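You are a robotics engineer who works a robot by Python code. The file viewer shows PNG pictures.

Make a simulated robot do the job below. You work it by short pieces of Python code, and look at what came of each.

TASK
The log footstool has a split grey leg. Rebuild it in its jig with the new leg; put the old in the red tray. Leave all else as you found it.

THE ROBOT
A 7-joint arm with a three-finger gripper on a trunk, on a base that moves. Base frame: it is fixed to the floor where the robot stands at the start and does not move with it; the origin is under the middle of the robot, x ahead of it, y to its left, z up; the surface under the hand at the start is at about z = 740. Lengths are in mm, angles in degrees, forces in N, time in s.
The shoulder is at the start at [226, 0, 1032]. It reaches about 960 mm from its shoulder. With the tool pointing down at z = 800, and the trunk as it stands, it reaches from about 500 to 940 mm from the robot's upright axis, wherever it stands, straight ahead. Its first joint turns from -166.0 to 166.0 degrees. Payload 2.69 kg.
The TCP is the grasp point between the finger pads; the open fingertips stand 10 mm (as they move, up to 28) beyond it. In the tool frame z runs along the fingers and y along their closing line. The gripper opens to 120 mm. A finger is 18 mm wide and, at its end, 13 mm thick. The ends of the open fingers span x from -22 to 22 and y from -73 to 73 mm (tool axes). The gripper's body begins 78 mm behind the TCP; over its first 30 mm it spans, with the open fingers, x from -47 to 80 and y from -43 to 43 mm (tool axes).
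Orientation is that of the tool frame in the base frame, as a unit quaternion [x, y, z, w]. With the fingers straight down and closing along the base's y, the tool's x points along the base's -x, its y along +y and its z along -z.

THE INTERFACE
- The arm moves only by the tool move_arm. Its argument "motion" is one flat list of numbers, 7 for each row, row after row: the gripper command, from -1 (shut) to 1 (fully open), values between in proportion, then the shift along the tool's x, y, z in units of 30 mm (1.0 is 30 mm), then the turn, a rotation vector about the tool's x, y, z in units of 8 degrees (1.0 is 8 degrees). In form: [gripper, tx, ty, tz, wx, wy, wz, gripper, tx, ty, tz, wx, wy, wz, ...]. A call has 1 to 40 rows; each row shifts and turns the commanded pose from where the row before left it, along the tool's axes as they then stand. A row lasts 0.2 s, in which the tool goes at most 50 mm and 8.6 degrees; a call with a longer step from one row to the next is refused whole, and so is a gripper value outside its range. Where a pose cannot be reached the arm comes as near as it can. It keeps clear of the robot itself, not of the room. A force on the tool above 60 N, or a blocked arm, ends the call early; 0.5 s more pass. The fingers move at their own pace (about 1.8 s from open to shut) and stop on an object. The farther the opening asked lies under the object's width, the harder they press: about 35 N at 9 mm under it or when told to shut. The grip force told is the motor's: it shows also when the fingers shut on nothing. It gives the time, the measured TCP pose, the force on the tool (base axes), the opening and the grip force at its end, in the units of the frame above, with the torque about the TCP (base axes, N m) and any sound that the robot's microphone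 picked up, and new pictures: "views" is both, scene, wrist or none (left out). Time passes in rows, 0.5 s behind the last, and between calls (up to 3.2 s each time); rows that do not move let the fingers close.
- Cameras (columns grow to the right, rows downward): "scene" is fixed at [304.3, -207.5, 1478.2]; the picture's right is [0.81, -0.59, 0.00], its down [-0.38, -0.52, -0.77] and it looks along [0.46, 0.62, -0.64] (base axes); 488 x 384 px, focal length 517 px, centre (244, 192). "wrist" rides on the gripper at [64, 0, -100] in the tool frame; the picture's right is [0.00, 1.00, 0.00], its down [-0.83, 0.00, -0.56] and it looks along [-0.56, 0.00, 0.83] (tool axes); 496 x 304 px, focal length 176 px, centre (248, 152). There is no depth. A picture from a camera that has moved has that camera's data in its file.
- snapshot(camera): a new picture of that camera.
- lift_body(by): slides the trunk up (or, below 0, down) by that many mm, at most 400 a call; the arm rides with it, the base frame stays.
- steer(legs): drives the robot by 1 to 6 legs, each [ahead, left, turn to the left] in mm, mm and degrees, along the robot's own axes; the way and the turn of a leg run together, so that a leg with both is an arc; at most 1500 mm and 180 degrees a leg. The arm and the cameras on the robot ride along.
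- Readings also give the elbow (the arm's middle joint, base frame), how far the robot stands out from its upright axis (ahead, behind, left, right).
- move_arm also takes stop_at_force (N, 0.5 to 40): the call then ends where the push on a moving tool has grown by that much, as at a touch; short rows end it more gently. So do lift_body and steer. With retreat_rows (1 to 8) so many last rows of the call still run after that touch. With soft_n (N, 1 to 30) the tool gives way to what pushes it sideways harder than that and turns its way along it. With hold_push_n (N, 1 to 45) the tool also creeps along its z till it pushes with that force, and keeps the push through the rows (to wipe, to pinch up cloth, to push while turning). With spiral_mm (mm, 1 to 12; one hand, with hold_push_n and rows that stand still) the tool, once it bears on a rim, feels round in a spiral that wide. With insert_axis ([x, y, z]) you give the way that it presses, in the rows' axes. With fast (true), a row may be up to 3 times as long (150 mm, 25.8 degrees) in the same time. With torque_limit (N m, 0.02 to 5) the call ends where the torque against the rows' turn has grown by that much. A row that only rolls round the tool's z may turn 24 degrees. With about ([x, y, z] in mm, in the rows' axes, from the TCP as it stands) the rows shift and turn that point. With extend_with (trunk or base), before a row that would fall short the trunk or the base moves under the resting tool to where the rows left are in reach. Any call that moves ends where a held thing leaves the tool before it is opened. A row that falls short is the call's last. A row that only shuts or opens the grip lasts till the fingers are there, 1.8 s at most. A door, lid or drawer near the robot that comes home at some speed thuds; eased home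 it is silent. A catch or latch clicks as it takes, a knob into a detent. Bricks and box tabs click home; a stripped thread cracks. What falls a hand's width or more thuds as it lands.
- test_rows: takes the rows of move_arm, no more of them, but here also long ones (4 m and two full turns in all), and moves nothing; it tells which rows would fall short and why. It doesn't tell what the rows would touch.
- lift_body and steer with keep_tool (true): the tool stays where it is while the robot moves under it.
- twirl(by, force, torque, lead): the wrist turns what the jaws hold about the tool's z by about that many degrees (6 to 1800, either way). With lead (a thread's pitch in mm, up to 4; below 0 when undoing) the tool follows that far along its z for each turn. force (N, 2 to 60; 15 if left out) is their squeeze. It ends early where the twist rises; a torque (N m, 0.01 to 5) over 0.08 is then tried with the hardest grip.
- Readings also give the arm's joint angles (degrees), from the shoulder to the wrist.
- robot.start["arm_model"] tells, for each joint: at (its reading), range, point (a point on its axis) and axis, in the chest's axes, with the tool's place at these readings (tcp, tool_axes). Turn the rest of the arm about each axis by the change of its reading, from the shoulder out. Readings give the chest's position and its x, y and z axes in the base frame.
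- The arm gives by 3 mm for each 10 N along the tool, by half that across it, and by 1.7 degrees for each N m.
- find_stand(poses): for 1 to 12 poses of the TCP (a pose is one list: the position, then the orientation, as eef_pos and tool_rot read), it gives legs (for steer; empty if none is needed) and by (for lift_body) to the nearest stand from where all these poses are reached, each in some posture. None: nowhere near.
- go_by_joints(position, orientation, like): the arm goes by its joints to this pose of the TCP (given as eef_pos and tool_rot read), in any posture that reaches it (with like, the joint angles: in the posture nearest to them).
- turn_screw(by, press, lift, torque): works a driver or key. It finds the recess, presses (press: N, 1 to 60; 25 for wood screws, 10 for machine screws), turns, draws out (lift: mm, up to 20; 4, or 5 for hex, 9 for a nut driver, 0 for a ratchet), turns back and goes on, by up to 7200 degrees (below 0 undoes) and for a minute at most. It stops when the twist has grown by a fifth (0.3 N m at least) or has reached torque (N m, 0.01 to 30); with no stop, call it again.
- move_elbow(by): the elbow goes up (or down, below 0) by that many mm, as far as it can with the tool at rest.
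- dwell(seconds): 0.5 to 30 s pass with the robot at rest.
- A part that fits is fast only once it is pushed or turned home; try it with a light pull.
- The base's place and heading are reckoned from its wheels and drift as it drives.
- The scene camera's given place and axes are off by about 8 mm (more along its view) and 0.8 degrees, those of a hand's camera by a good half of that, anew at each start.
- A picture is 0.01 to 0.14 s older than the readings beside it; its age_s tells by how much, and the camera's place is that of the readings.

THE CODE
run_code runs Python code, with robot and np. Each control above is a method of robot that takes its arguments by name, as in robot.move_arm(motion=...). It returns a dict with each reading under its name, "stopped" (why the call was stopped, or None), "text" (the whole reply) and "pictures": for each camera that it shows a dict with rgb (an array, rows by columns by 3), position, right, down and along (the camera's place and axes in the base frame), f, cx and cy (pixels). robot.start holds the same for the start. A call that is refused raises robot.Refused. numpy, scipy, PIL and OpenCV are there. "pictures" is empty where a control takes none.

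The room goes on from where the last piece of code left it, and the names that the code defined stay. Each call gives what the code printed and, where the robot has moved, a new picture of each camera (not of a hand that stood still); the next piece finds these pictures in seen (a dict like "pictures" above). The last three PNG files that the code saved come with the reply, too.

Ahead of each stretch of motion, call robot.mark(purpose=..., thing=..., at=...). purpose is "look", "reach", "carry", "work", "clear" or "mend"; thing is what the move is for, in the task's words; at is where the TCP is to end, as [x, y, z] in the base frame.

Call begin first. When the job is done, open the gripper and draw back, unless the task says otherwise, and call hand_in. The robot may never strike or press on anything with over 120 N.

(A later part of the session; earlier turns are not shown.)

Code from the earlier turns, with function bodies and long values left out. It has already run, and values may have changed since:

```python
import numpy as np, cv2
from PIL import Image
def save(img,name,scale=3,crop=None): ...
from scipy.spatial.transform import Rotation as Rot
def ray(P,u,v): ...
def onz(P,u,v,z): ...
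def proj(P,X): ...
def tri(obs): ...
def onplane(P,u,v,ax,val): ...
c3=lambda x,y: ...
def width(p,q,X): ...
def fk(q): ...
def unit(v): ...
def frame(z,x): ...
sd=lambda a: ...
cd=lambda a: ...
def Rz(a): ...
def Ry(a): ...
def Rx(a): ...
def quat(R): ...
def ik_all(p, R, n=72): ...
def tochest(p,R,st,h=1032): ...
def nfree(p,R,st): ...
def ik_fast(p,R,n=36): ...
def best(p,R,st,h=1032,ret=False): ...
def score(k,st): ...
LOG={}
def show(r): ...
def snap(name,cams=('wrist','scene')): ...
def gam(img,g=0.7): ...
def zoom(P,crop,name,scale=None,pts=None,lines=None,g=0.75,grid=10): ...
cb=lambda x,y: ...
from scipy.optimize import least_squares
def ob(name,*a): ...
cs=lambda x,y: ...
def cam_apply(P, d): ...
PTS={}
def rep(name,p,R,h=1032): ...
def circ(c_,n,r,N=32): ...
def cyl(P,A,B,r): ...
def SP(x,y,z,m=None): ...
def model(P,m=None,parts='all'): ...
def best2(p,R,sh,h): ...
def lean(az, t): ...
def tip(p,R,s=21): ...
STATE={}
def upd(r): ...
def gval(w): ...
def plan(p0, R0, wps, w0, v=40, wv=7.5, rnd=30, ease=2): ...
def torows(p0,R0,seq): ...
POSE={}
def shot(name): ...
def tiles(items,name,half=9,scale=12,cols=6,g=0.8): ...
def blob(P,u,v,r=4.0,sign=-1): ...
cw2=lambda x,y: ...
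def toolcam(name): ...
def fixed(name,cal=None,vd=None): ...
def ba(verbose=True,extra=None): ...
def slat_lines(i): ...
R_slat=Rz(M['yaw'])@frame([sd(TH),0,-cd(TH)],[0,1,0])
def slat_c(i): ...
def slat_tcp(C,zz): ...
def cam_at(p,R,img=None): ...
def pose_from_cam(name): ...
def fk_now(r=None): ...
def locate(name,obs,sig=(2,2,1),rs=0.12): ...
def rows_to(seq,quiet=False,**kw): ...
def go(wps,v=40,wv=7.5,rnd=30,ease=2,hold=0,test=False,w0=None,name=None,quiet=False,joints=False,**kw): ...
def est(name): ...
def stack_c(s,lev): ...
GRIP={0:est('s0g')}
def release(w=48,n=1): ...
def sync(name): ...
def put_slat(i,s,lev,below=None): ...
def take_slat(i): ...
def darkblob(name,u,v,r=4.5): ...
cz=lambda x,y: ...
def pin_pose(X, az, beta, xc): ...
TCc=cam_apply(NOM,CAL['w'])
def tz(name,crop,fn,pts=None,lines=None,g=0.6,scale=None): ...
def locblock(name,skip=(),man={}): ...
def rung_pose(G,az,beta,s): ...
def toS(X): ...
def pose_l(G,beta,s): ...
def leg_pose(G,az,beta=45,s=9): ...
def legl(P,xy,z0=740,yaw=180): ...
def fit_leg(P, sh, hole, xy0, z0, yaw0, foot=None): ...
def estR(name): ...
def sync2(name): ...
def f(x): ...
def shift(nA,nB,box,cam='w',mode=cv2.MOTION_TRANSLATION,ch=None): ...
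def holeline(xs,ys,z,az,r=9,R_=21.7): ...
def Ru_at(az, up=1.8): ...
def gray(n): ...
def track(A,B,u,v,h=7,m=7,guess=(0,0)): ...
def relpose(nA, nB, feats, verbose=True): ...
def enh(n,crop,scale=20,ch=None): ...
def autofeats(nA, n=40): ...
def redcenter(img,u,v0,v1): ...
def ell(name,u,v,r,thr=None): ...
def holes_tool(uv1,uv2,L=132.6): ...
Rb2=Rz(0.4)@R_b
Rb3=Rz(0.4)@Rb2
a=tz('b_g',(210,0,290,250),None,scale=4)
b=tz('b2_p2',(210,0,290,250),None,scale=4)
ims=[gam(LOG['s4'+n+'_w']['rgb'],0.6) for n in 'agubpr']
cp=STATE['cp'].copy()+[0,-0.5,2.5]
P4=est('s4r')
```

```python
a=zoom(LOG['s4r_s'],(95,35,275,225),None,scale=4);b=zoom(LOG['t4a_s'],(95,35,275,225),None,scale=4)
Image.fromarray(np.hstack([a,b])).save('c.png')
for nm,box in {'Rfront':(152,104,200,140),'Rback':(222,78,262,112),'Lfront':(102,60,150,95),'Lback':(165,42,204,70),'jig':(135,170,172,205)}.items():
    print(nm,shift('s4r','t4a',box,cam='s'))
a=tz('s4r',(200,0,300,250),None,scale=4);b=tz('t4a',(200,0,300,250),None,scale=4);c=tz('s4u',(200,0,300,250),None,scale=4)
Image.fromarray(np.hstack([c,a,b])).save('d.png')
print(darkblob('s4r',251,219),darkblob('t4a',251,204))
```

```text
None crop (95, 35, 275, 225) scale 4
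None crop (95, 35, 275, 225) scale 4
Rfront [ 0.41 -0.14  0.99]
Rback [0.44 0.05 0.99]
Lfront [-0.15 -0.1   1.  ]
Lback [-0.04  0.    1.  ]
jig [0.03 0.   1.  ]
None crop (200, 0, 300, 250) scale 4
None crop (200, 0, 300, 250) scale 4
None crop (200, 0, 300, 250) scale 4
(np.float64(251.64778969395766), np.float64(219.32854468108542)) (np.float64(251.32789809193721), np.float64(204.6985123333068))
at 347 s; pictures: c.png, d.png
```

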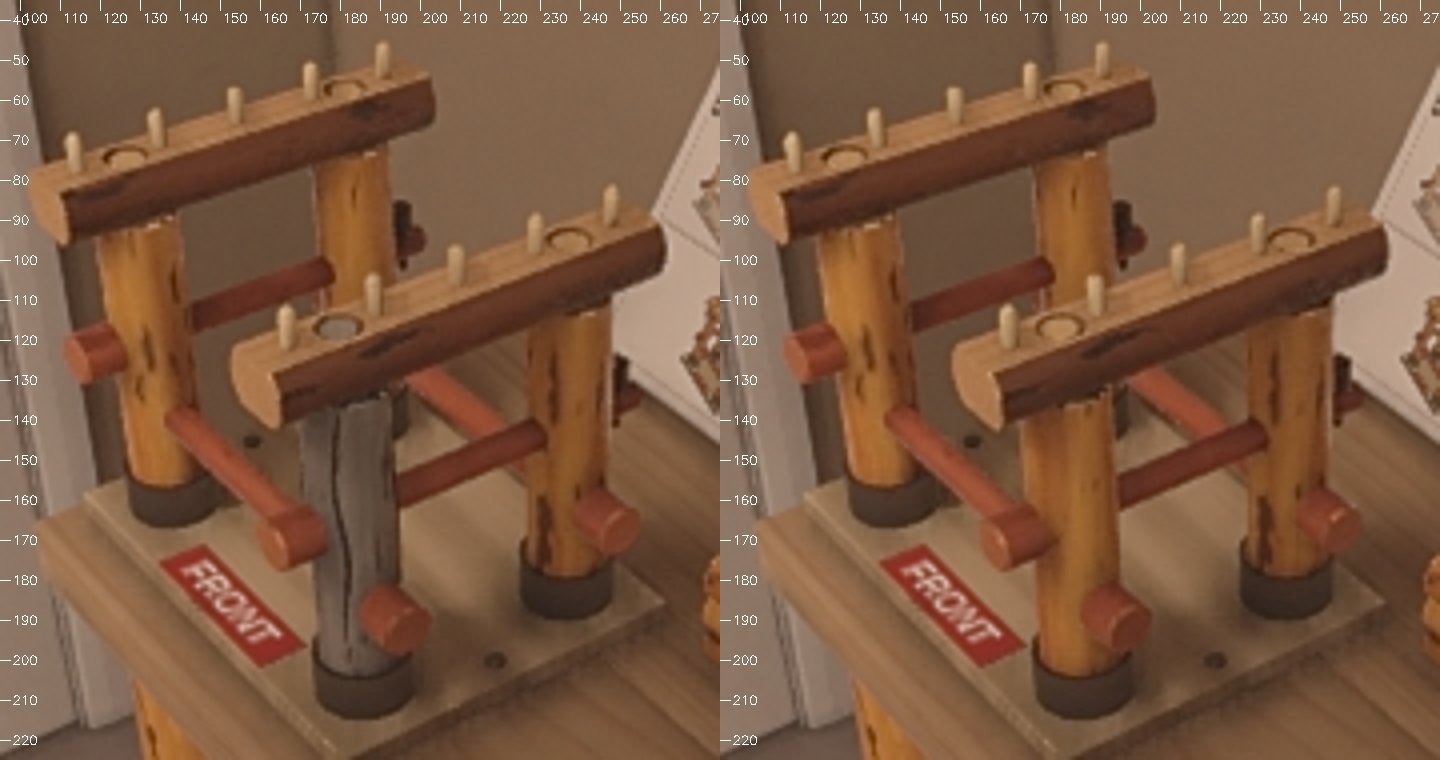

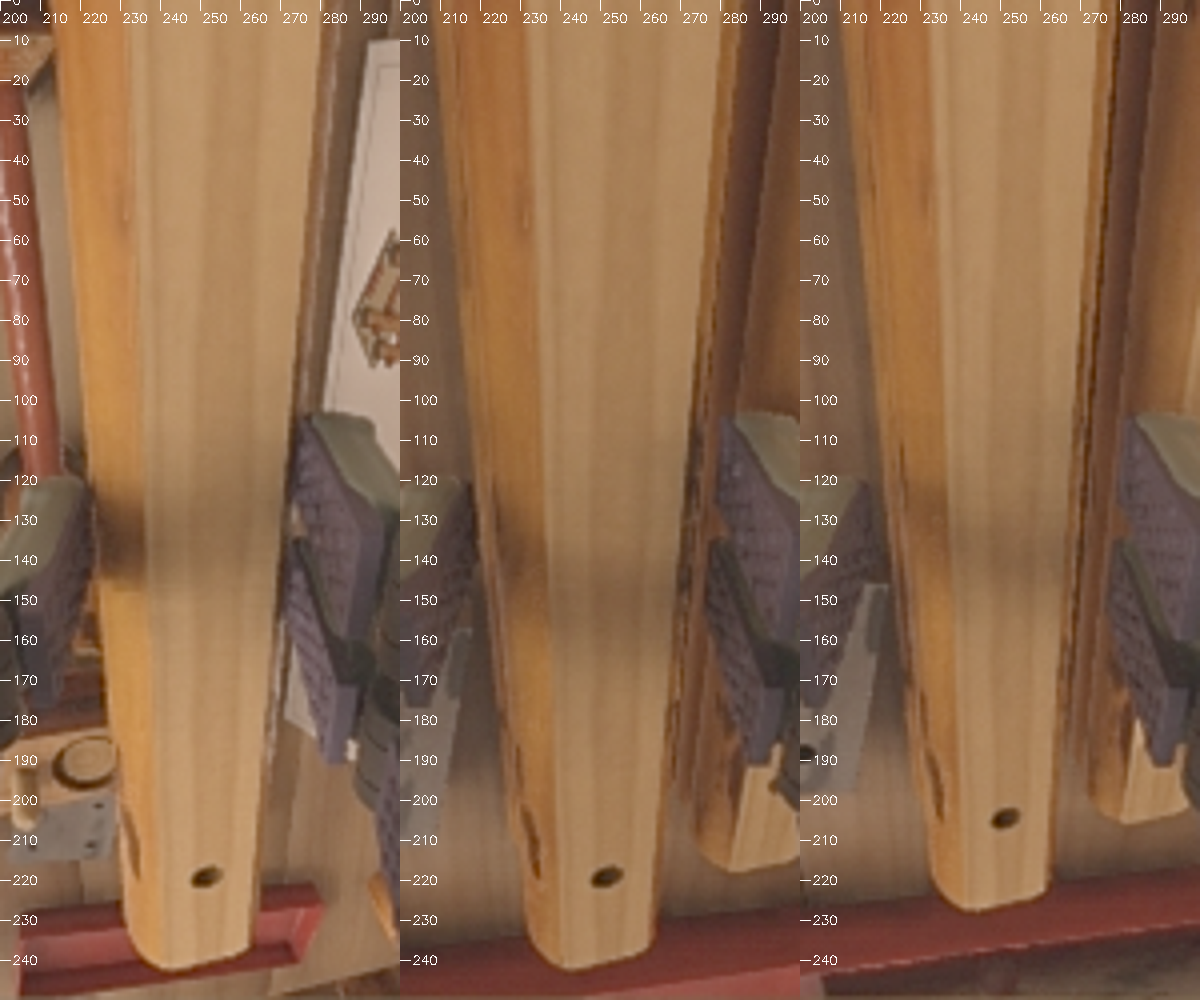

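```python
nt=R_slat.T@np.array([0,0,1.])
def hole_tool(name,ztop,guess):
    u,v=darkblob(name,*guess,r=5)
    o,d=ray(TCc,u,v);P0=np.array([0,4.2,ztop]);t=(P0-o)@nt/(d@nt);return o+t*d,(u,v)
for i in range(5): print(i,hole_tool(f's{i}u',15.8,(251,219)),hole_tool(f's{i}r',15.8,(251,219)))
dz=(P4-est('t4a'))@R_slat[:,2];print(dz,(P4-est('t4a'))@R_slat)
print(hole_tool('t4a',15.8+dz,(251,204.7)))
def edges(name,vs,side):
    g_=LOG[name+'_w']['rgb'].astype(float);s=(g_[...,2])/(g_[...,0]+1)
    out=[]
    for v,(u0,u1) in vs:
        pr=cv2.GaussianBlur(s[v-4:v+5].mean(0)[None,:],(0,0),0.8)[0];d=np.gradient(pr)*side
        k=u0+np.argmax(d[u0:u1]);a,b,c=d[k-1:k+2];out.append(k+.5+0.5*(a-c)/(a-2*b+c))
    return np.array(out)
for n in ['s4u','s4r','t4a']:
    L=edges(n,[(v,(226,243)) for v in (10,40,70,170,200)],1);Rr=edges(n,[(10,(270,284)),(40,(268,281)),(70,(266,278)),(170,(260,270)),(200,(258,268))],-1)
    print(n,L,Rr,Rr-L)
```

```text
0 (array([-99.32,   2.72,  15.43]), (np.float64(251.2698929955326), np.float64(219.09105452132388))) (array([-98.7 ,   3.44,  15.61]), (np.float64(251.9474973273977), np.float64(218.583664416894)))
1 (array([-101.16,    2.72,   15.43]), (np.float64(251.2558053542375), np.float64(220.15300990977664))) (array([-101.12,    2.9 ,   15.48]), (np.float64(251.42678518237693), np.float64(220.0930501773674)))
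2 (array([-99.55,   2.67,  15.42]), (np.float64(251.218301835385), np.float64(219.23616030515444))) (array([-99.7 ,   3.02,  15.51]), (np.float64(251.54981157448674), np.float64(219.25110631577303)))
3 (array([-97.35,   2.7 ,  15.43]), (np.float64(251.26413760065694), np.float64(217.95180441179826))) (array([-96.76,   3.16,  15.54]), (np.float64(251.70214751542568), np.float64(217.50943472182578)))
4 (array([-99.9 ,   2.98,  15.5 ]), (np.float64(251.51086508045657), np.float64(219.37450717462062))) (array([-99.87,   3.13,  15.53]), (np.float64(251.6506167614393), np.float64(219.32843997242153)))
18.163424735977404 [ 0.51 -1.25 18.16]
(array([-98.29,   3.02,  33.67]), (np.float64(251.3253736626525), np.float64(204.69241188496463)))
s4u [232.27 233.36 235.   226.68 238.54] [279.96 277.47 274.9  270.49 264.54] [47.69 44.11 39.91 43.8  26.  ]
s4r [231.87 233.08 234.45 237.84 238.71] [280.04 277.57 275.14 266.74 264.4 ] [48.17 44.49 40.69 28.9  25.69]
t4a [232.53 233.58 234.98 238.81 235.89] [274.12 272.22 270.27 264.03 262.16] [41.59 38.64 35.29 25.22 26.27]
at 347 s; pictures: none, as the robot has not moved
```

```python
sync('t4a')
Rs=Rz(0.3)@R_slat
g=STATE['cp']+R_slat@np.array([1.3,-0.2,18.6])
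robot.mark(purpose='reach',thing='seat slat',at=g.tolist())
go([(g,Rs,47)],v=6,ease=0,stop_at_force=4)
r=rows_to([(g,Rs,28)]*2);shot('t4g')
print(est('t4g')-P4,hole_tool('t4g',15.8,(251,219)))
for n in ['s4u','t4g']:
    L=edges(n,[(v,(226,243)) for v in (10,40,70)],1);Rr=edges(n,[(10,(270,284)),(40,(268,281)),(70,(266,278))],-1)
    print(n,L,Rr,Rr-L)
def carry_slat(i,hov):
    p=STATE['cp'].copy()
    robot.mark(purpose='carry',thing='seat slat',at=(hov-[0,0,30]).tolist())
    return go([(p+[0,0,25],None,28),(p+[-2,0,130],None,28),(np.array([(p[0]+hov[0])/2+15,330,1052.]),None,28),(hov+[4,-30,16],None,28),(hov,None,28)],rnd=40,v=36,joints=True,name=f't{i}k',hold=1)
if 37<r['opening']<41:
    carry_slat(4,GRIP[4]+[0,0,30])
    print(est('t4k'),np.degrees(Rot.from_matrix(estR('t4k')@estR('s4u').T).as_rotvec()),hole_tool('t4k',15.8,(251,219)))
    a=tz('s4u',(0,0,496,304),None,scale=2);b=tz('t4k',(0,0,496,304),None,scale=2)
    Image.fromarray(np.vstack([a,b])).save('c.png')
```

```text
pos [900.3 304.5 811.4] err [-0.32 -0.58 -0.7 ] rot [ 0.21 -0.14 -0.55] F [0.2, 0.6, -0.8] T [0.02, 0.01, -0.01] open 47.5 0.2
pos [900.4 304.6 811.3] err [-0.22 -0.48 -0.8 ] rot [ 0.21 -0.14 -0.55] F [0.4, -0.5, 0.0] T [-0.01, 0.0, -0.01] open 40.6 35.2
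  > mean force: [-0.19, 0.07, 0.0]
[ 1.29  0.99 -0.31] (array([-103.45,    3.68,   15.67]), (np.float64(252.12847219925246), np.float64(221.2579532299143)))
s4u [232.27 233.36 235.  ] [279.96 277.47 274.9 ] [47.69 44.11 39.91]
t4g [231.72 232.97 234.53] [280.16 277.9  275.46] [48.44 44.92 40.93]
pos [ 860.9  611.2 1037.1] err [1.91 0.57 0.06] rot [ 0.14 -0.22 -0.56] F [-0.8, -0.5, -0.3] T [0.01, -0.05, -0.03] open 40.6 35.5
   q [0.5, 112.3, -82.4, 73.6, -84.2, 99.1, -16.4] elbow [694.7, 277.5, 1172.5] chest z 1033.3
[ 861.28  612.34 1037.54] [-0.1  -0.47 -0.43] (array([-103.45,    3.5 ,   15.62]), (np.float64(251.9638808119409), np.float64(221.29804491706122)))
None crop (0, 0, 496, 304) scale 2
None crop (0, 0, 496, 304) scale 2
at 353 s; pictures: scene, wrist, c.png
```

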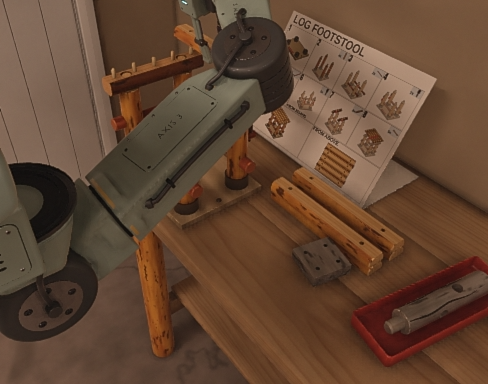

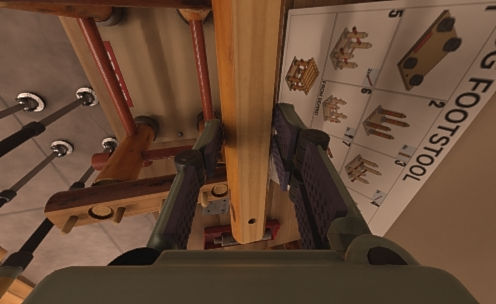

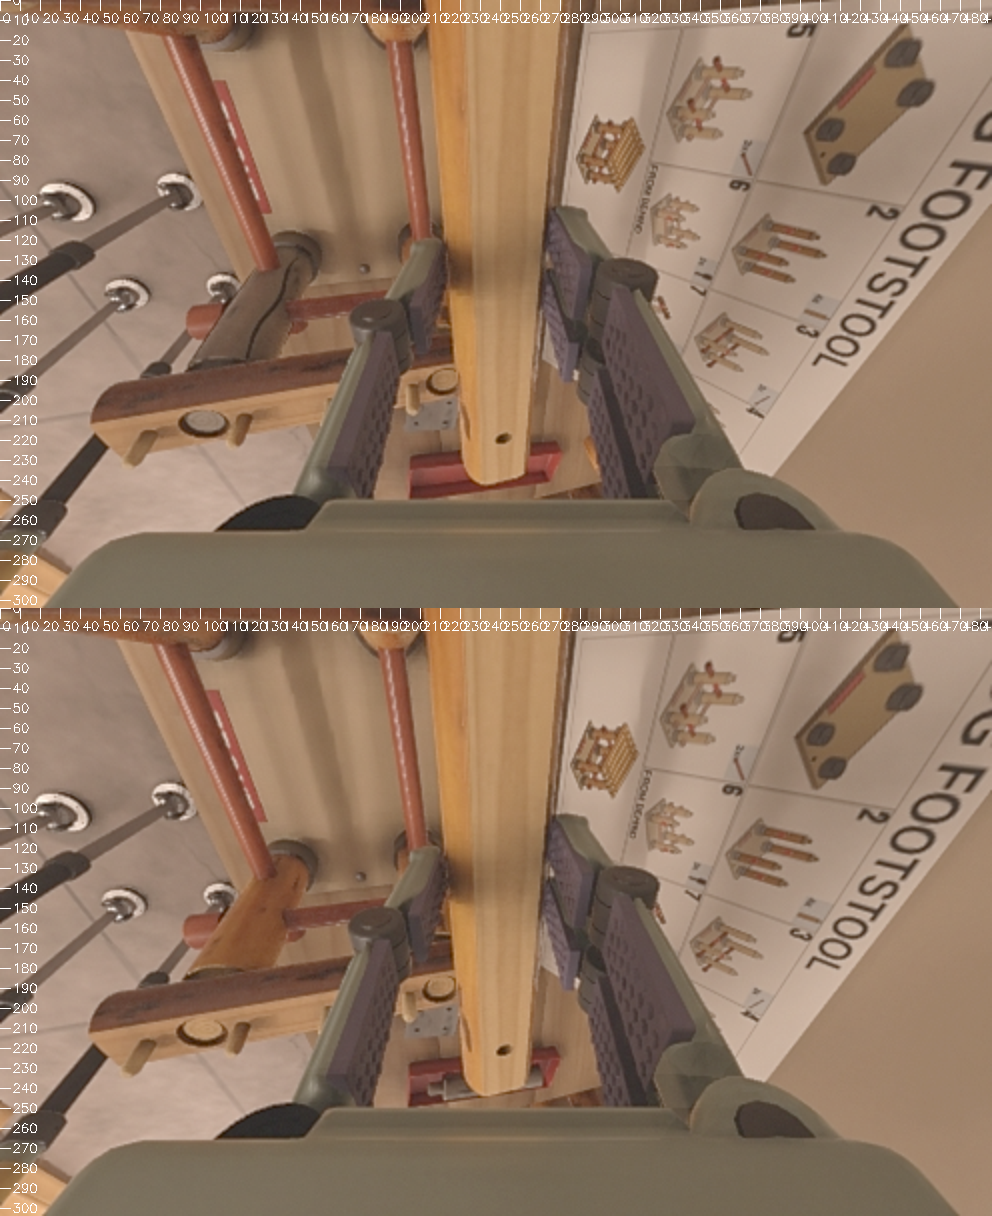

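```python
a=tz('s4g',(30,140,300,260),None,scale=4);b=tz('s4u',(30,140,300,260),None,scale=4);c=tz('t4k',(30,140,300,260),None,scale=4)
Image.fromarray(np.vstack([a,b,c])).save('c.png')
```

```text
None crop (30, 140, 300, 260) scale 4
None crop (30, 140, 300, 260) scale 4
None crop (30, 140, 300, 260) scale 4
at 353 s; pictures: c.png
```

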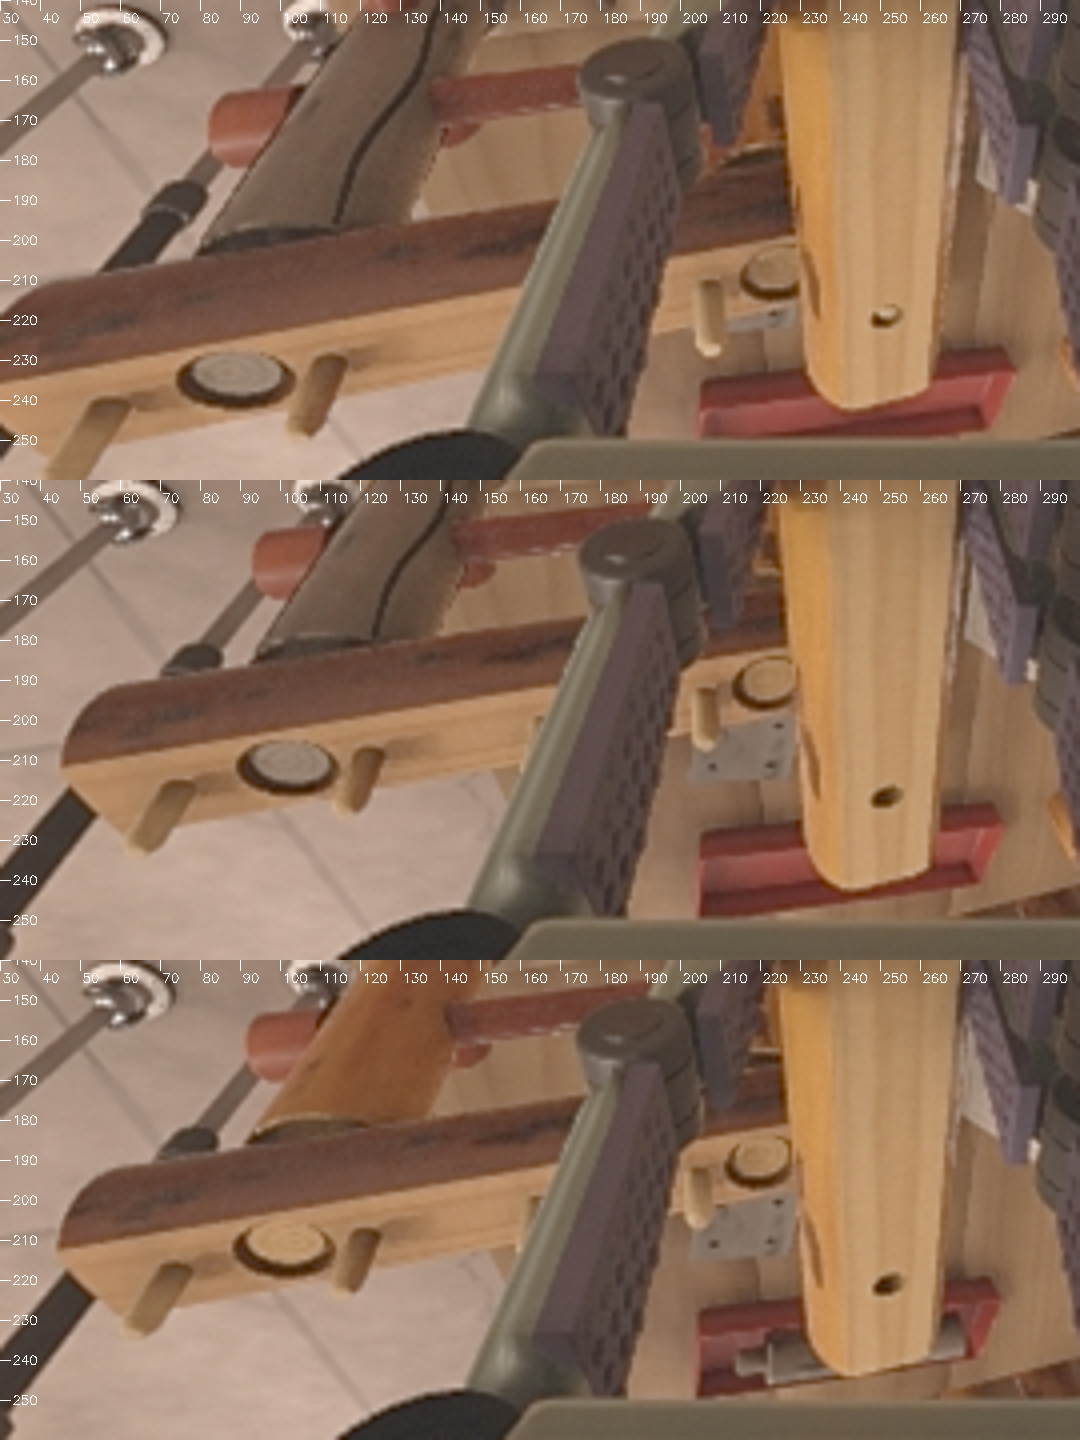

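```python
nsh=np.cross(PTS['sheetTR']-PTS['sheetFR'],[-0.02,1,0]);nsh=nsh/np.linalg.norm(nsh)
def X3(P,u,v,z):
    if z=='sh':
        o,d=ray(P,u,v);return o+d*((PTS['sheetFR']-o)@nsh)/(d@nsh)
    return onz(P,u,v,z)
def relp(nA,nB,feats,PAp=None,verbose=True):
    A,B=gray(nA),gray(nB);pa,Ra=PAp if PAp else (est(nA),estR(nA));PA=cam_at(pa,Ra);p0,R0=est(nB),estR(nB);PB=cam_at(p0,R0);obs=[]
    for u,v,z in feats:
        X=X3(PA,round(u),round(v),z);t=track(A,B,u,v,m=5,guess=proj(PB,X)-[round(u),round(v)])
        if t and t[4]>0.75: obs.append((X,t[2],t[3]))
    def f(x):
        C=cam_at(p0+x[:3],Rot.from_rotvec(np.radians(x[3:])).as_matrix()@R0)
        return np.r_[np.ravel([proj(C,X)-[u,v] for X,u,v in obs])/.25,x[:3]/2,x[3:]/.5]
    s=least_squares(f,np.zeros(6),loss='soft_l1')
    if verbose: print(nB,len(obs),'corr',s.x,'sig',np.sqrt(np.diag(np.linalg.inv(s.jac.T@s.jac))),'res',np.round(s.fun[:-6]*.25,1).tolist())
    return p0+s.x[:3],Rot.from_rotvec(np.radians(s.x[3:])).as_matrix()@R0
# slat frame in tool: ex along slat (tool x), ez up, ey = across
ez0=nt.copy();ex0=np.array([1.,0,0]);ey0=np.cross(ez0,ex0);S0R=np.c_[ex0,ey0,ez0];S0p=np.array([0,3.0,15.5])
def slat_pose(name,hole=(251.4,219.5),x0=None,verbose=True,dbg=False):
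    rgb=LOG[name+'_w']['rgb'].astype(float);s=rgb[...,2]/(rgb[...,0]+1);hu=np.array(darkblob(name,*hole,r=5))
    x=np.zeros(6) if x0 is None else np.array(x0,float);xp=x.copy()
    def T(x): return S0p+x[:3],Rot.from_rotvec(np.radians(x[3:])).as_matrix()@S0R
    def eu(x,side,v):
        p,R=T(x);a=proj(TCc,p+R@[80,side*10.3,0]);b=proj(TCc,p+R@[-120,side*10.3,0]);return a[0]+(b[0]-a[0])*(v-a[1])/(b[1]-a[1])
    for it in range(2):
        obs=[]
        for v in list(range(6,100,9))+list(range(165,int(hu[1])+8,9)):
            for side in(1,-1):
                u=eu(x,side,v+.5);sl=(eu(x,side,v+10.5)-u)/10;sg=1 if u<250 else -1
                us=u+np.arange(-2.6,2.61,0.2);pr=np.mean([np.interp(us+sl*k-.5,np.arange(496),s[v+k]) for k in range(-4,5)],0)
                d=np.convolve(np.gradient(pr)*sg,np.ones(5)/5,'same');k=np.argmax(d[2:-2])+2
                w=np.clip(d-d[k]*.5,0,None);obs.append((side,v+.5,(w*us).sum()/max(w.sum(),1e-9)))
        def f(x):
            p,R=T(x)
            return np.r_[[(eu(x,sd_,v)-u)/.25 for sd_,v,u in obs],(proj(TCc,p+R@[-100.9,0,0])-hu)/.15,(x[:3]-xp[:3])/5,x[3:]/[1.0,.3,1.0]]
        so=least_squares(f,x,loss='soft_l1');x=so.x
    if verbose: print(name,'in hand',np.round(x,2),'rms',np.round(np.std(so.fun[:len(obs)])*.25,2))
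    return T(x)
def holes(pose,sp):
    p,R=pose;q,Q=sp
    return [p+R@(q+Q@[sx*100.9,0,-20]) for sx in(-1,1)]
F4=[(318,72,'sh'),(360,42,'sh'),(352,112,'sh'),(404,125,'sh'),(384,172,'sh'),(430,64,'sh'),(472,48,'sh'),(455,110,'sh'),(405,86,'sh'),(440,170,'sh'),(415,155,'sh'),(189,134,756),(113,45,756),(131,102,756),(155,122,775),(33,101,30),(91,95,30),(65,147,30),(103,211,973),(121,214,982),(72,223,982),(206,199,982),(220,191,973),(52,208,970),(150,185,955),(200,20,824),(92,18,824)]
pu=(est('s4u'),estR('s4u'));pk=relp('s4u','t4k',F4);pg=relp('s4u','s4g',F4)
su,sk,sg=slat_pose('s4u'),slat_pose('t4k',(252,221)),slat_pose('s4g')
print('u',holes(pu,su));print('g',holes(pg,su));print('k',holes(pk,sk));print(PTS['R5'],PTS['L5'])
```

```text
t4k 27 corr [-0.35  0.08 -0.18 -0.15 -0.03 -0.03] sig [0.17 0.17 0.11 0.04 0.02 0.03] res [0.1, -0.2, 0.1, -0.0, -0.1, -0.1, 0.1, -0.0, -0.0, -0.2, 0.1, 0.1, -0.1, 0.0, -0.0, 0.1, 0.2, 0.1, 0.0, -0.3, 0.0, -0.1, -0.1, -0.0, 0.0, -0.1, 0.2, 0.2, -0.0, 0.4, -0.1, -0.0, -0.0, -0.1, -0.1, -0.1, 0.3, 0.2, -0.1, -0.1, -0.0, 0.1, -0.6, -0.7, -0.1, -0.2, -0.1, 0.2, -0.6, -0.4, 0.0, 0.1, 0.4, 1.0]
s4g 24 corr [ 0.24  0.05  0.17 -0.03 -0.03 -0.04] sig [0.17 0.19 0.15 0.05 0.03 0.04] res [-0.2, 0.0, -0.1, -0.1, 0.8, 0.1, -0.6, -0.1, 0.2, -0.1, 0.6, 2.5, 0.1, -0.3, -0.7, -0.7, 0.1, 0.5, -0.4, -0.5, -0.0, -0.3, 0.4, -0.7, -0.5, 0.1, -0.3, -0.1, 1.0, -0.0, -0.1, -0.1, 0.2, -0.1, -1.0, 0.9, -1.4, 1.1, -0.0, 0.8, 0.0, -0.2, 0.7, -0.9, -0.1, 0.2, 0.5, 0.1]
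s4u in hand [ 36.45  -0.64  -8.36  -0.31 -10.14  -0.19] rms 0.78
t4k in hand [ 8.91 -0.96 -5.36 -0.09 -1.4   0.19] rms 41.89
s4g in hand [32.67 -0.79 -6.66 -0.3  -9.87 -0.2 ] rms 0.62
u [array([ 860.23,  545.36, 1026.15]), array([862.88, 744.29, 992.37])]
g [array([860.88, 544.42, 998.26]), array([863.91, 743.3 , 964.22])]
k [array([ 866.27,  520.08, 1010.37]), array([ 864.44,  721.82, 1005.71])]
[869.35 513.78 993.04] [865.92 715.04 992.96]
at 353 s; pictures: none, as the robot has not moved
```

```python
HW=12.4
def Tsl(x): return S0p+x[:3],Rot.from_rotvec(np.radians(x[3:])).as_matrix()@S0R
def eu(x,side,v):
    p,R=Tsl(x);a=proj(TCc,p+R@[80,side*HW,0]);b=proj(TCc,p+R@[-120,side*HW,0]);return a[0]+(b[0]-a[0])*(v-a[1])/(b[1]-a[1])
def edge_obs(name,x,vs,rng=2.6):
    rgb=LOG[name+'_w']['rgb'].astype(float);s=rgb[...,2]/(rgb[...,0]+1);out={}
    for v in vs:
        for side in(1,-1):
            u=eu(x,side,v+.5);sl=(eu(x,side,v+10.5)-u)/10
            us=u+np.arange(-rng,rng+.01,0.2);pr=np.mean([np.interp(us+sl*k-.5,np.arange(496),s[v+k]) for k in range(-5,6)],0)
            d=np.convolve(np.gradient(pr)*side,np.ones(5)/5,'same');k=np.argmax(d[2:-2])+2
            w=np.clip(d-d[k]*.5,0,None);out[(side,v)]=(w*us).sum()/max(w.sum(),1e-9)
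    return out
VS=list(range(6,100,11))+[160,171,182,193,204]
def slat_pose(name,hole=(251.4,219.5),x0=None,verbose=True,vs=VS):
    hu=np.array(darkblob(name,*hole,r=5));x=np.zeros(6) if x0 is None else np.array(x0,float);xp=x.copy()
    for it in range(3):
        obs=edge_obs(name,x,vs)
        def f(x):
            p,R=Tsl(x)
            return np.r_[[(eu(x,sd_,v+.5)-u)/.25 for (sd_,v),u in obs.items()],(proj(TCc,p+R@[-100.9,0,0])-hu)/.15,(x[:3]-xp[:3])/5,x[3:]/[.7,.15,1.0]]
        so=least_squares(f,x,loss='soft_l1');x=so.x
    if verbose: print(name,'in hand',np.round(x,2),'rms',np.round(np.std(so.fun[:len(obs)])*.25,2),np.round(so.fun[:len(obs)]*.25,1).tolist() if verbose==2 else '')
    return Tsl(x)
for n in ['s0u','s1u','s2u','s3u','s4u','s4b','s4p']: slat_pose(n,verbose=2 if n=='s4u' else 1)
su,sk=slat_pose('s4u'),slat_pose('t4k',(252,221),verbose=2);slat_pose('t4g',(252,221))
print('u',holes(pu,su));print('g',holes(pg,su));print('k',holes(pk,sk));print(PTS['R5'],PTS['L5'])
```

```text
s0u in hand [ 5.01  0.67 -2.62 -0.16  0.07  0.35] rms 0.22 
s1u in hand [ 2.97  0.8  -2.28 -0.13 -0.03  0.4 ] rms 0.32 
s2u in hand [ 4.01  0.75 -1.86 -0.13 -0.07  0.43] rms 0.25 
s3u in hand [ 4.85  0.69 -0.99 -0.13 -0.02  0.44] rms 0.21 
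s4u in hand [ 6.69  0.84 -3.87 -0.11 -0.09  0.51] rms 0.22 [0.3, 0.1, -0.0, 0.1, 0.2, 0.1, -0.0, 0.0, -0.3, 0.0, -0.1, 0.0, -0.5, -0.0, -0.1, 0.0, -0.5, -0.2, 0.3, -0.1, 0.2, -0.1, -0.0, -0.1, 0.4, -0.1, 0.4, -0.3]
s4b in hand [ 7.29  0.84 -4.35 -0.12 -0.03  0.44] rms 0.12 
s4p in hand [ 7.4   0.83 -4.44 -0.12 -0.03  0.44] rms 0.13 
s4u in hand [ 6.69  0.84 -3.87 -0.11 -0.09  0.51] rms 0.22 
t4k in hand [ 4.98  1.04 -4.94 -0.13 -0.08  0.33] rms 0.23 [0.1, 0.1, 0.1, 0.1, 0.0, 0.1, 0.1, 0.0, -0.3, 0.1, -0.2, 0.1, -0.5, -0.0, 0.1, -0.1, -0.6, -0.2, 0.2, -0.0, -0.2, -0.0, 0.4, -0.1, 0.3, -0.3, 0.3, -0.4]
t4g in hand [ 5.8   1.02 -5.57 -0.14 -0.02  0.24] rms 0.14 
u [array([ 866.47,  517.72, 1004.34]), array([ 863.02,  719.49, 1005.35])]
g [array([867.12, 516.75, 976.49]), array([863.98, 718.52, 977.23])]
k [array([ 868.72,  516.62, 1008.15]), array([ 866.22,  718.41, 1008.1 ])]
[869.35 513.78 993.04] [865.92 715.04 992.96]
at 353 s; pictures: none, as the robot has not moved
```

```python
gR,gL=holes(pg,su);gR=gR+[0.55,-0.45,0]
def herr(name,ref,feats,sk,gR,gL):
    pk=relp(ref,name,feats,verbose=False);kR,kL=holes(pk,sk);eR,eL=gR-kR,gL-kL
    yaw=np.degrees(-(eL[0]-eR[0])/201.8);print(name,'need R',eR,'L',eL,'yaw',round(yaw,2));return (eR+eL)/2,yaw
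e,yw=herr('t4k','s4u',F4,sk,gR,gL)
robot.mark(purpose='carry',thing='seat slat',at=(STATE['p']+e).tolist())
cp=STATE['cp'].copy();R1=Rz(yw+0.3)@STATE['cR']
r=rows_to([(cp+[e[0],e[1],-4],R1,28),(cp+[e[0],e[1],e[2]+22.5],R1,28)]);shot('t4k2')
e,yw=herr('t4k2','s4u',F4,sk,gR,gL)
```

```text
t4k need R [ -1.04  -0.33 -31.65] L [ -2.24   0.11 -30.87] yaw 0.34
pos [ 858.   609.6 1028.2] err [ 0.65 -0.92 -0.07] rot [ 0.16 -0.22 -0.05] F [0.1, 0.4, -0.8] T [0.01, -0.02, -0.01] open 40.6 35.1
t4k2 need R [ -0.63   0.11 -21.6 ] L [  1.7    0.63 -21.38] yaw -0.66
at 354 s; pictures: scene, wrist
```

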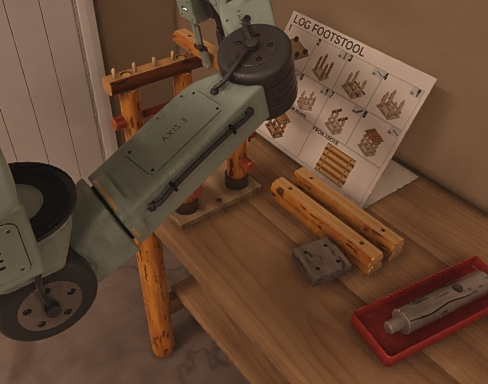

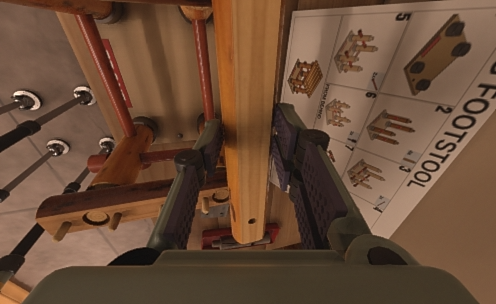

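```python
cp=STATE['cp'].copy();R2=Rz(-0.35)@STATE['cR']
c1=cp+[0.5,0.3,-1];c2=cp+[0.5,0.3,e[2]-2.5]
robot.mark(purpose='work',thing='seat slat',at=c2.tolist())
r=rows_to([(c1,R2,28)]+[(c1+(c2-c1)*t,R2,28) for t in np.linspace(0,1,9)[1:]],stop_at_force=8);shot('t4p')
e,yw=herr('t4p','s4g',[(u,v,z) for u,v,z in F4[:18]],slat_pose('t4p',(252,221)),gR,gL)
a=tz('s4g',(180,140,300,260),None,scale=5);c=tz('t4p',(180,140,300,260),None,scale=5)
Image.fromarray(np.hstack([a,c])).save('c.png')
```

```text
pos [ 859.3  610.  1006.4] err [ 1.45 -0.82  2.12] rot [ 0.14 -0.46 -0.19] F [2.1, 1.1, 6.6] T [-0.08, -0.04, 0.02] open 40.6 35.1
t4p in hand [ 4.01  1.03 -4.97 -0.12 -0.05  0.32] rms 0.2 
t4p need R [0.02 1.8  0.68] L [0.73 2.28 0.69] yaw -0.2
None crop (180, 140, 300, 260) scale 5
None crop (180, 140, 300, 260) scale 5
at 356 s; pictures: scene, wrist, c.png
```

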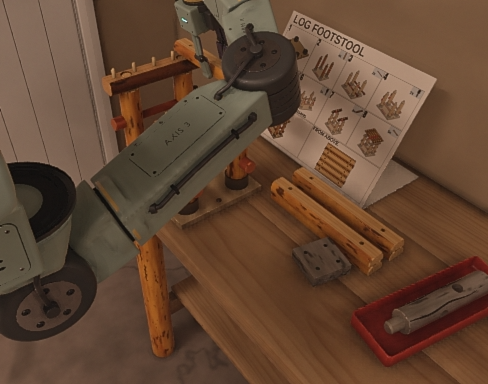

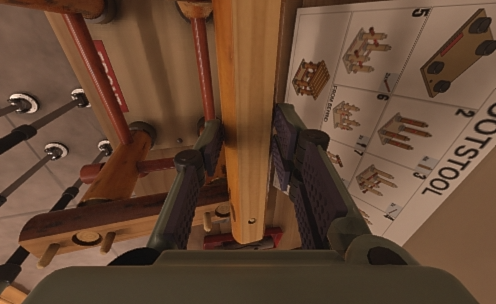

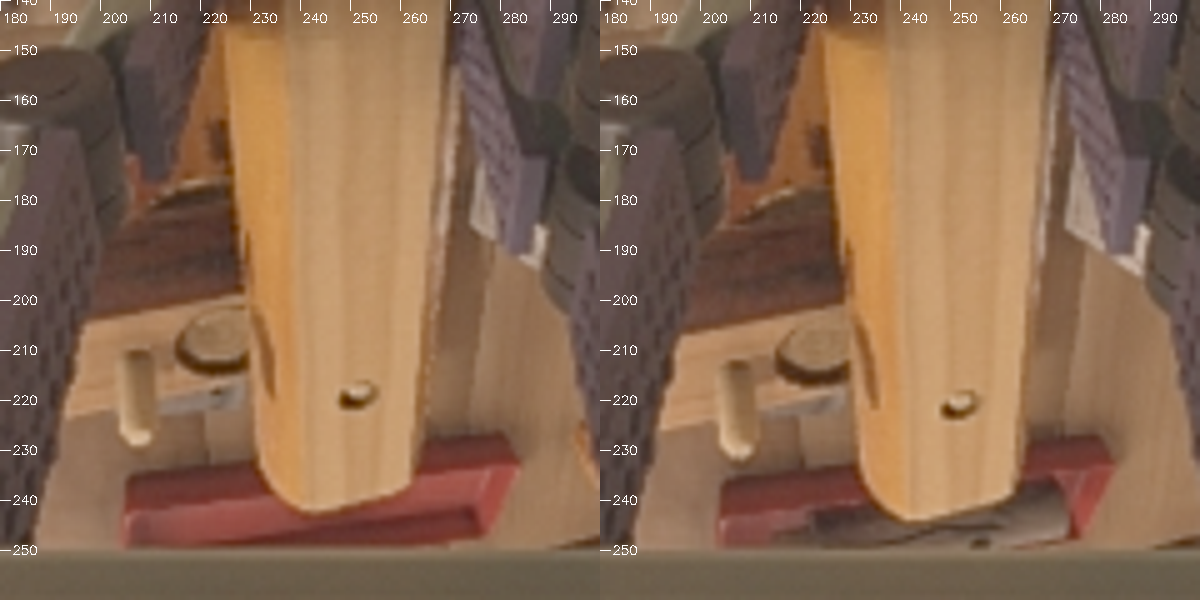

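```python
def to_slat(i,prev):
    p=STATE['cp'].copy()+(STATE['p']-STATE['cp'])*np.array([0.5,0,0.8]);R=STATE['cR'];zt=R_slat[:,2]
    robot.mark(purpose='clear',thing='seat slat',at=(p-zt*45).tolist())
    rows_to([(p,R,46)],quiet=True);shot(f't{prev}r')
    P=est(f's{i}r')
    robot.mark(purpose='reach',thing='seat slat',at=P.tolist())
    r=go([(p-zt*45,None,46),(np.array([(p[0]+P[0])/2,400,1055]),Rs,47),(np.array([P[0]-30,P[1]+10,950]),Rs,47),(P-zt*55,Rs,47),(P-zt*17,Rs,47)],rnd=30,v=38,name=f't{i}a',joints=True,hold=1)
    print(est(f't{i}a')-(P-zt*17),np.degrees(Rot.from_matrix(estR(f't{i}a')@R_slat.T).as_rotvec()))
to_slat(3,4)
slat_pose('t4a',(251.3,204.7),x0=[6,0,14],vs=VS[:-2]);print((est('t4g')-est('t4a'))@R_slat)
slat_pose('t3a',(251.3,204),x0=[6,0,14],vs=VS[:-2],verbose=2)
for n in ['s3b','s3p','s3r','s2b','s2p','s2r','s1b','s1p','s1r','s0p','s0r']: slat_pose(n)
```

```text
pos [897.4 305.1 810.9] err [ 1.02 -1.06 -1.46] rot [-0.1  -0.05 -0.01] F [-0.1, -0.6, -0.2] T [-0.01, -0.01, 0.0] open 45.7 0.1
   q [46.9, 90.0, -89.2, 107.7, -102.0, 83.9, -29.6] elbow [639.6, 6.8, 1032.0] chest z 1033.0
[ 0.89 -0.3  -1.89] [-0.15 -0.07  0.4 ]
Traceback (most recent call last):
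  File "code121", line 18, in slat_pose
    obs=edge_obs(name,x,vs)
  File "code121", line 9, in edge_obs
    u=eu(x,side,v+.5);sl=(eu(x,side,v+10.5)-u)/10
  File "code121", line 4, in eu
    p,R=Tsl(x);a=proj(TCc,p+R@[80,side*HW,0]);b=proj(TCc,p+R@[-120,side*HW,0]);return a[0]+(b[0]-a[0])*(v-a[1])/(b[1]-a[1])
        ~~~^^^
  File "code121", line 2, in Tsl
    def Tsl(x): return S0p+x[:3],Rot.from_rotvec(np.radians(x[3:])).as_matrix()@S0R
                                 ~~~~~~~~~~~~~~~^^^^^^^^^^^^^^^^^^^
ValueError: Expected `rot_vec` to have shape (3,) or (N, 3), got (0,)
at 361 s; pictures: scene, wrist
```

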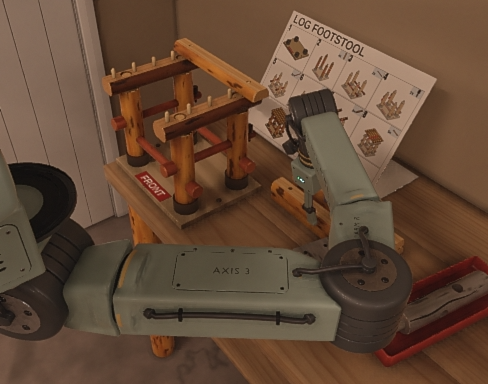

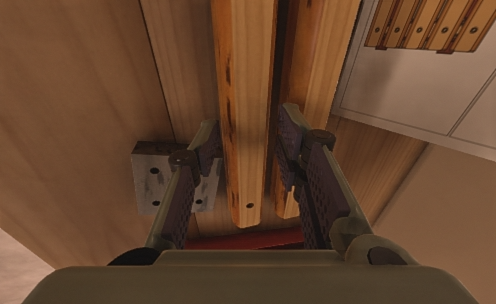

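```python
slat_pose('t4a',(251.3,204.7),x0=[6,0,14,0,0,0],vs=VS[:-2]);print((est('t4g')-est('t4a'))@R_slat)
slat_pose('t3a',(250.3,205.5),x0=[6,0,14,0,0,0],vs=VS[:-2],verbose=2)
for n in ['s3b','s3p','s3r','s2b','s2p','s2r','s1b','s1p','s1r','s0p','s0r']: slat_pose(n)
a=zoom(LOG['s3r_s'],(95,25,275,145),None,scale=5);b=zoom(LOG['t3a_s'],(95,25,275,145),None,scale=5)
Image.fromarray(np.vstack([a,b])).save('c.png')
for nm,box in {'Rfront':(152,104,200,140),'slatR':(240,80,270,108),'slatL':(172,36,204,62),'Lfront':(102,60,150,95)}.items():
    print(nm,shift('s3r','t3a',box,cam='s'))
```

```text
t4a in hand [ 9.12  0.23 12.81 -0.09 -0.    0.11] rms 0.1 
[ 1.47 -0.05 18.79]
t3a in hand [ 7.1  -0.75 13.1  -0.05  0.02  0.42] rms 0.08 [0.0, 0.0, 0.1, -0.1, 0.0, -0.0, 0.1, 0.1, -0.0, -0.1, -0.1, -0.1, 0.1, 0.1, -0.1, 0.0, 0.1, -0.1, -0.1, 0.1, -0.1, -0.1, -0.0, 0.1]
s3b in hand [ 9.81  0.72 -1.73 -0.15  0.53  0.54] rms 0.23 
s3p in hand [ 6.23  0.64 -0.79 -0.11  0.07  0.38] rms 0.14 
s3r in hand [ 5.16  0.59 -0.72 -0.11  0.01  0.19] rms 0.11 
s2b in hand [ 4.11  0.71 -1.93 -0.11 -0.02  0.44] rms 0.15 
s2p in hand [ 3.85  0.72 -1.87 -0.09 -0.05  0.42] rms 0.15 
s2r in hand [ 3.99  0.76 -1.88 -0.08 -0.05  0.43] rms 0.15 
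s1b in hand [ 3.36  0.73 -2.5  -0.13 -0.02  0.38] rms 0.26 
s1p in hand [ 3.21  0.75 -2.33 -0.13 -0.01  0.37] rms 0.2 
s1r in hand [ 3.43  0.77 -2.57 -0.13 -0.01  0.37] rms 0.25 
s0p in hand [ 5.9   0.62 -1.52 -0.11  0.07  0.14] rms 0.12 
s0r in hand [ 4.08  0.47 -1.22 -0.11 -0.01 -0.04] rms 0.11 
None crop (95, 25, 275, 145) scale 5
None crop (95, 25, 275, 145) scale 5
Rfront [ 0.18 -0.06  0.98]
slatR [0.13 0.18 1.  ]
slatL [-0.52  0.25  0.99]
Lfront [-0.57 -0.02  0.99]
at 361 s; pictures: c.png
```

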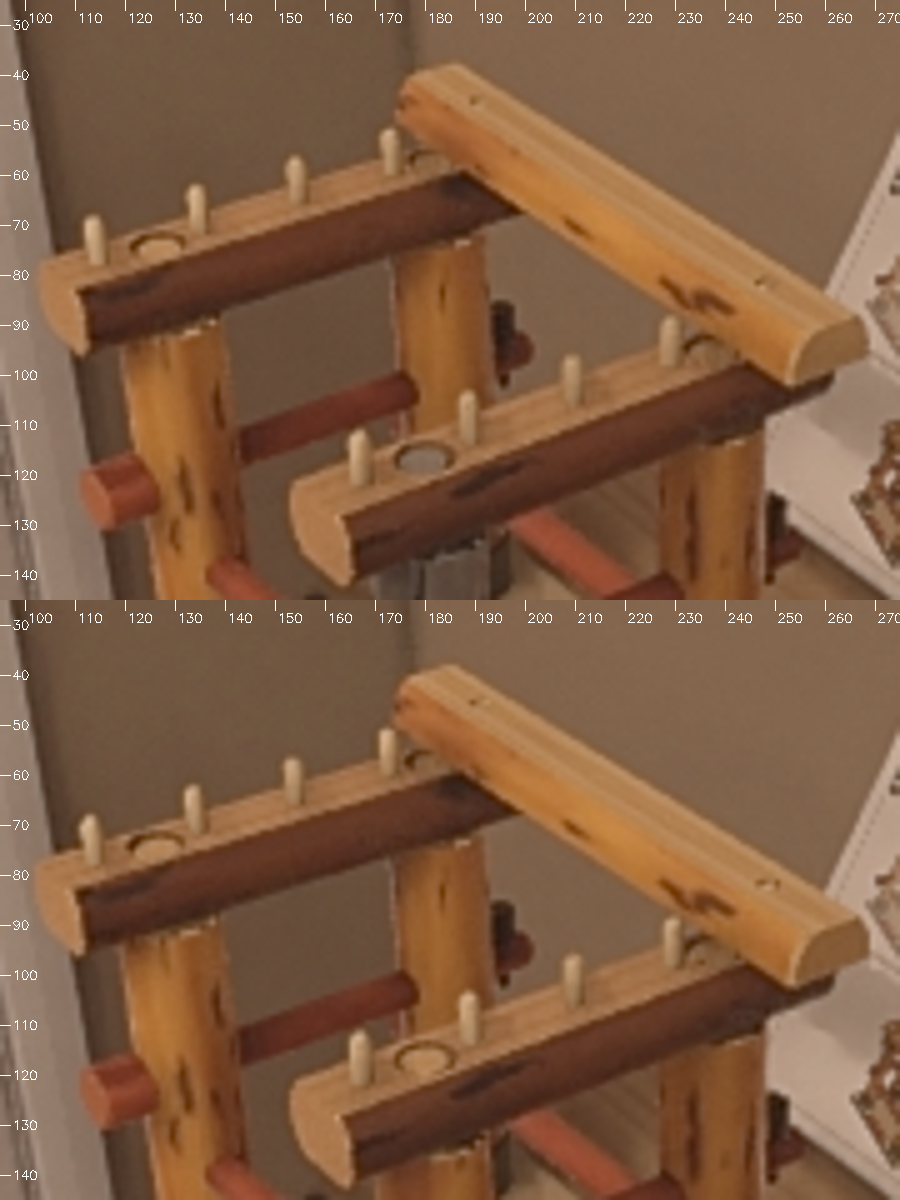

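```python
def xof(sp):
    q,Q=sp;return np.r_[q-S0p,np.degrees(Rot.from_matrix(Q@S0R.T).as_rotvec())]
def grip_slat(i,sa,zt=-1.7,xt=5.0):
    x=xof(sa);sync(f't{i}a')
    g=STATE['cp']+R_slat@np.array([np.clip(x[0]-1.6-xt,-3,3),x[1]-0.4,(x[2]-zt)*1.015])
    robot.mark(purpose='reach',thing='seat slat',at=g.tolist())
    go([(g,STATE['cR'],47)],v=6,ease=0,stop_at_force=4)
    r=rows_to([(g,STATE['cR'],28)]*2);shot(f't{i}g')
    return r,slat_pose(f't{i}g',(251.3,219))
sa=slat_pose('t3a',(250.3,205.5),x0=[6,0,14,0,0,0],vs=VS[:-2])
r,sg3=grip_slat(3,sa)
if 37<r['opening']<41:
    carry_slat(3,GRIP[3]+[-1.5,0,29])
    a=tz('s3u',(0,0,496,304),None,scale=2);b=tz('t3k',(0,0,496,304),None,scale=2)
    Image.fromarray(np.vstack([a,b])).save('c.png')
    slat_pose('t3k',(251.3,219));slat_pose('s3u');slat_pose('s3g',vs=VS)
```

```text
t3a in hand [ 7.1  -0.75 13.1  -0.05  0.02  0.42] rms 0.08 
pos [899.6 305.7 794.8] err [-0.18 -0.71 -0.81] rot [-0.02  0.03 -0.  ] F [-0.8, -0.4, 0.6] T [-0.02, -0.01, 0.01] open 45.7 0.0
pos [899.6 305.7 795. ] err [-0.18 -0.71 -0.61] rot [-0.02  0.03 -0.  ] F [0.6, 0.7, -0.2] T [0.02, 0.04, 0.03] open 38.2 34.8
  > mean force: [0.27, 0.0, 0.36]
t3g in hand [ 6.24  0.67 -1.29 -0.12  0.03  0.38] rms 0.1 
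pos [ 811.6  612.3 1041.8] err [-0.42  0.47  2.43] rot [-0.   -0.3  -0.08] F [-0.5, -0.5, -0.8] T [-0.01, 0.01, 0.01] open 38.2 34.9
   q [2.6, 114.0, -80.7, 82.7, -81.2, 99.5, -9.1] elbow [690.0, 264.6, 1184.6] chest z 1033.6
None crop (0, 0, 496, 304) scale 2
None crop (0, 0, 496, 304) scale 2
t3k in hand [ 5.96  0.74 -1.02 -0.13 -0.02  0.36] rms 0.17 
s3u in hand [ 4.85  0.69 -0.99 -0.13 -0.02  0.44] rms 0.21 
s3g in hand [ 4.74  0.75 -1.28 -0.09 -0.05  0.43] rms 0.18
at 367 s; pictures: scene, wrist, c.png
```

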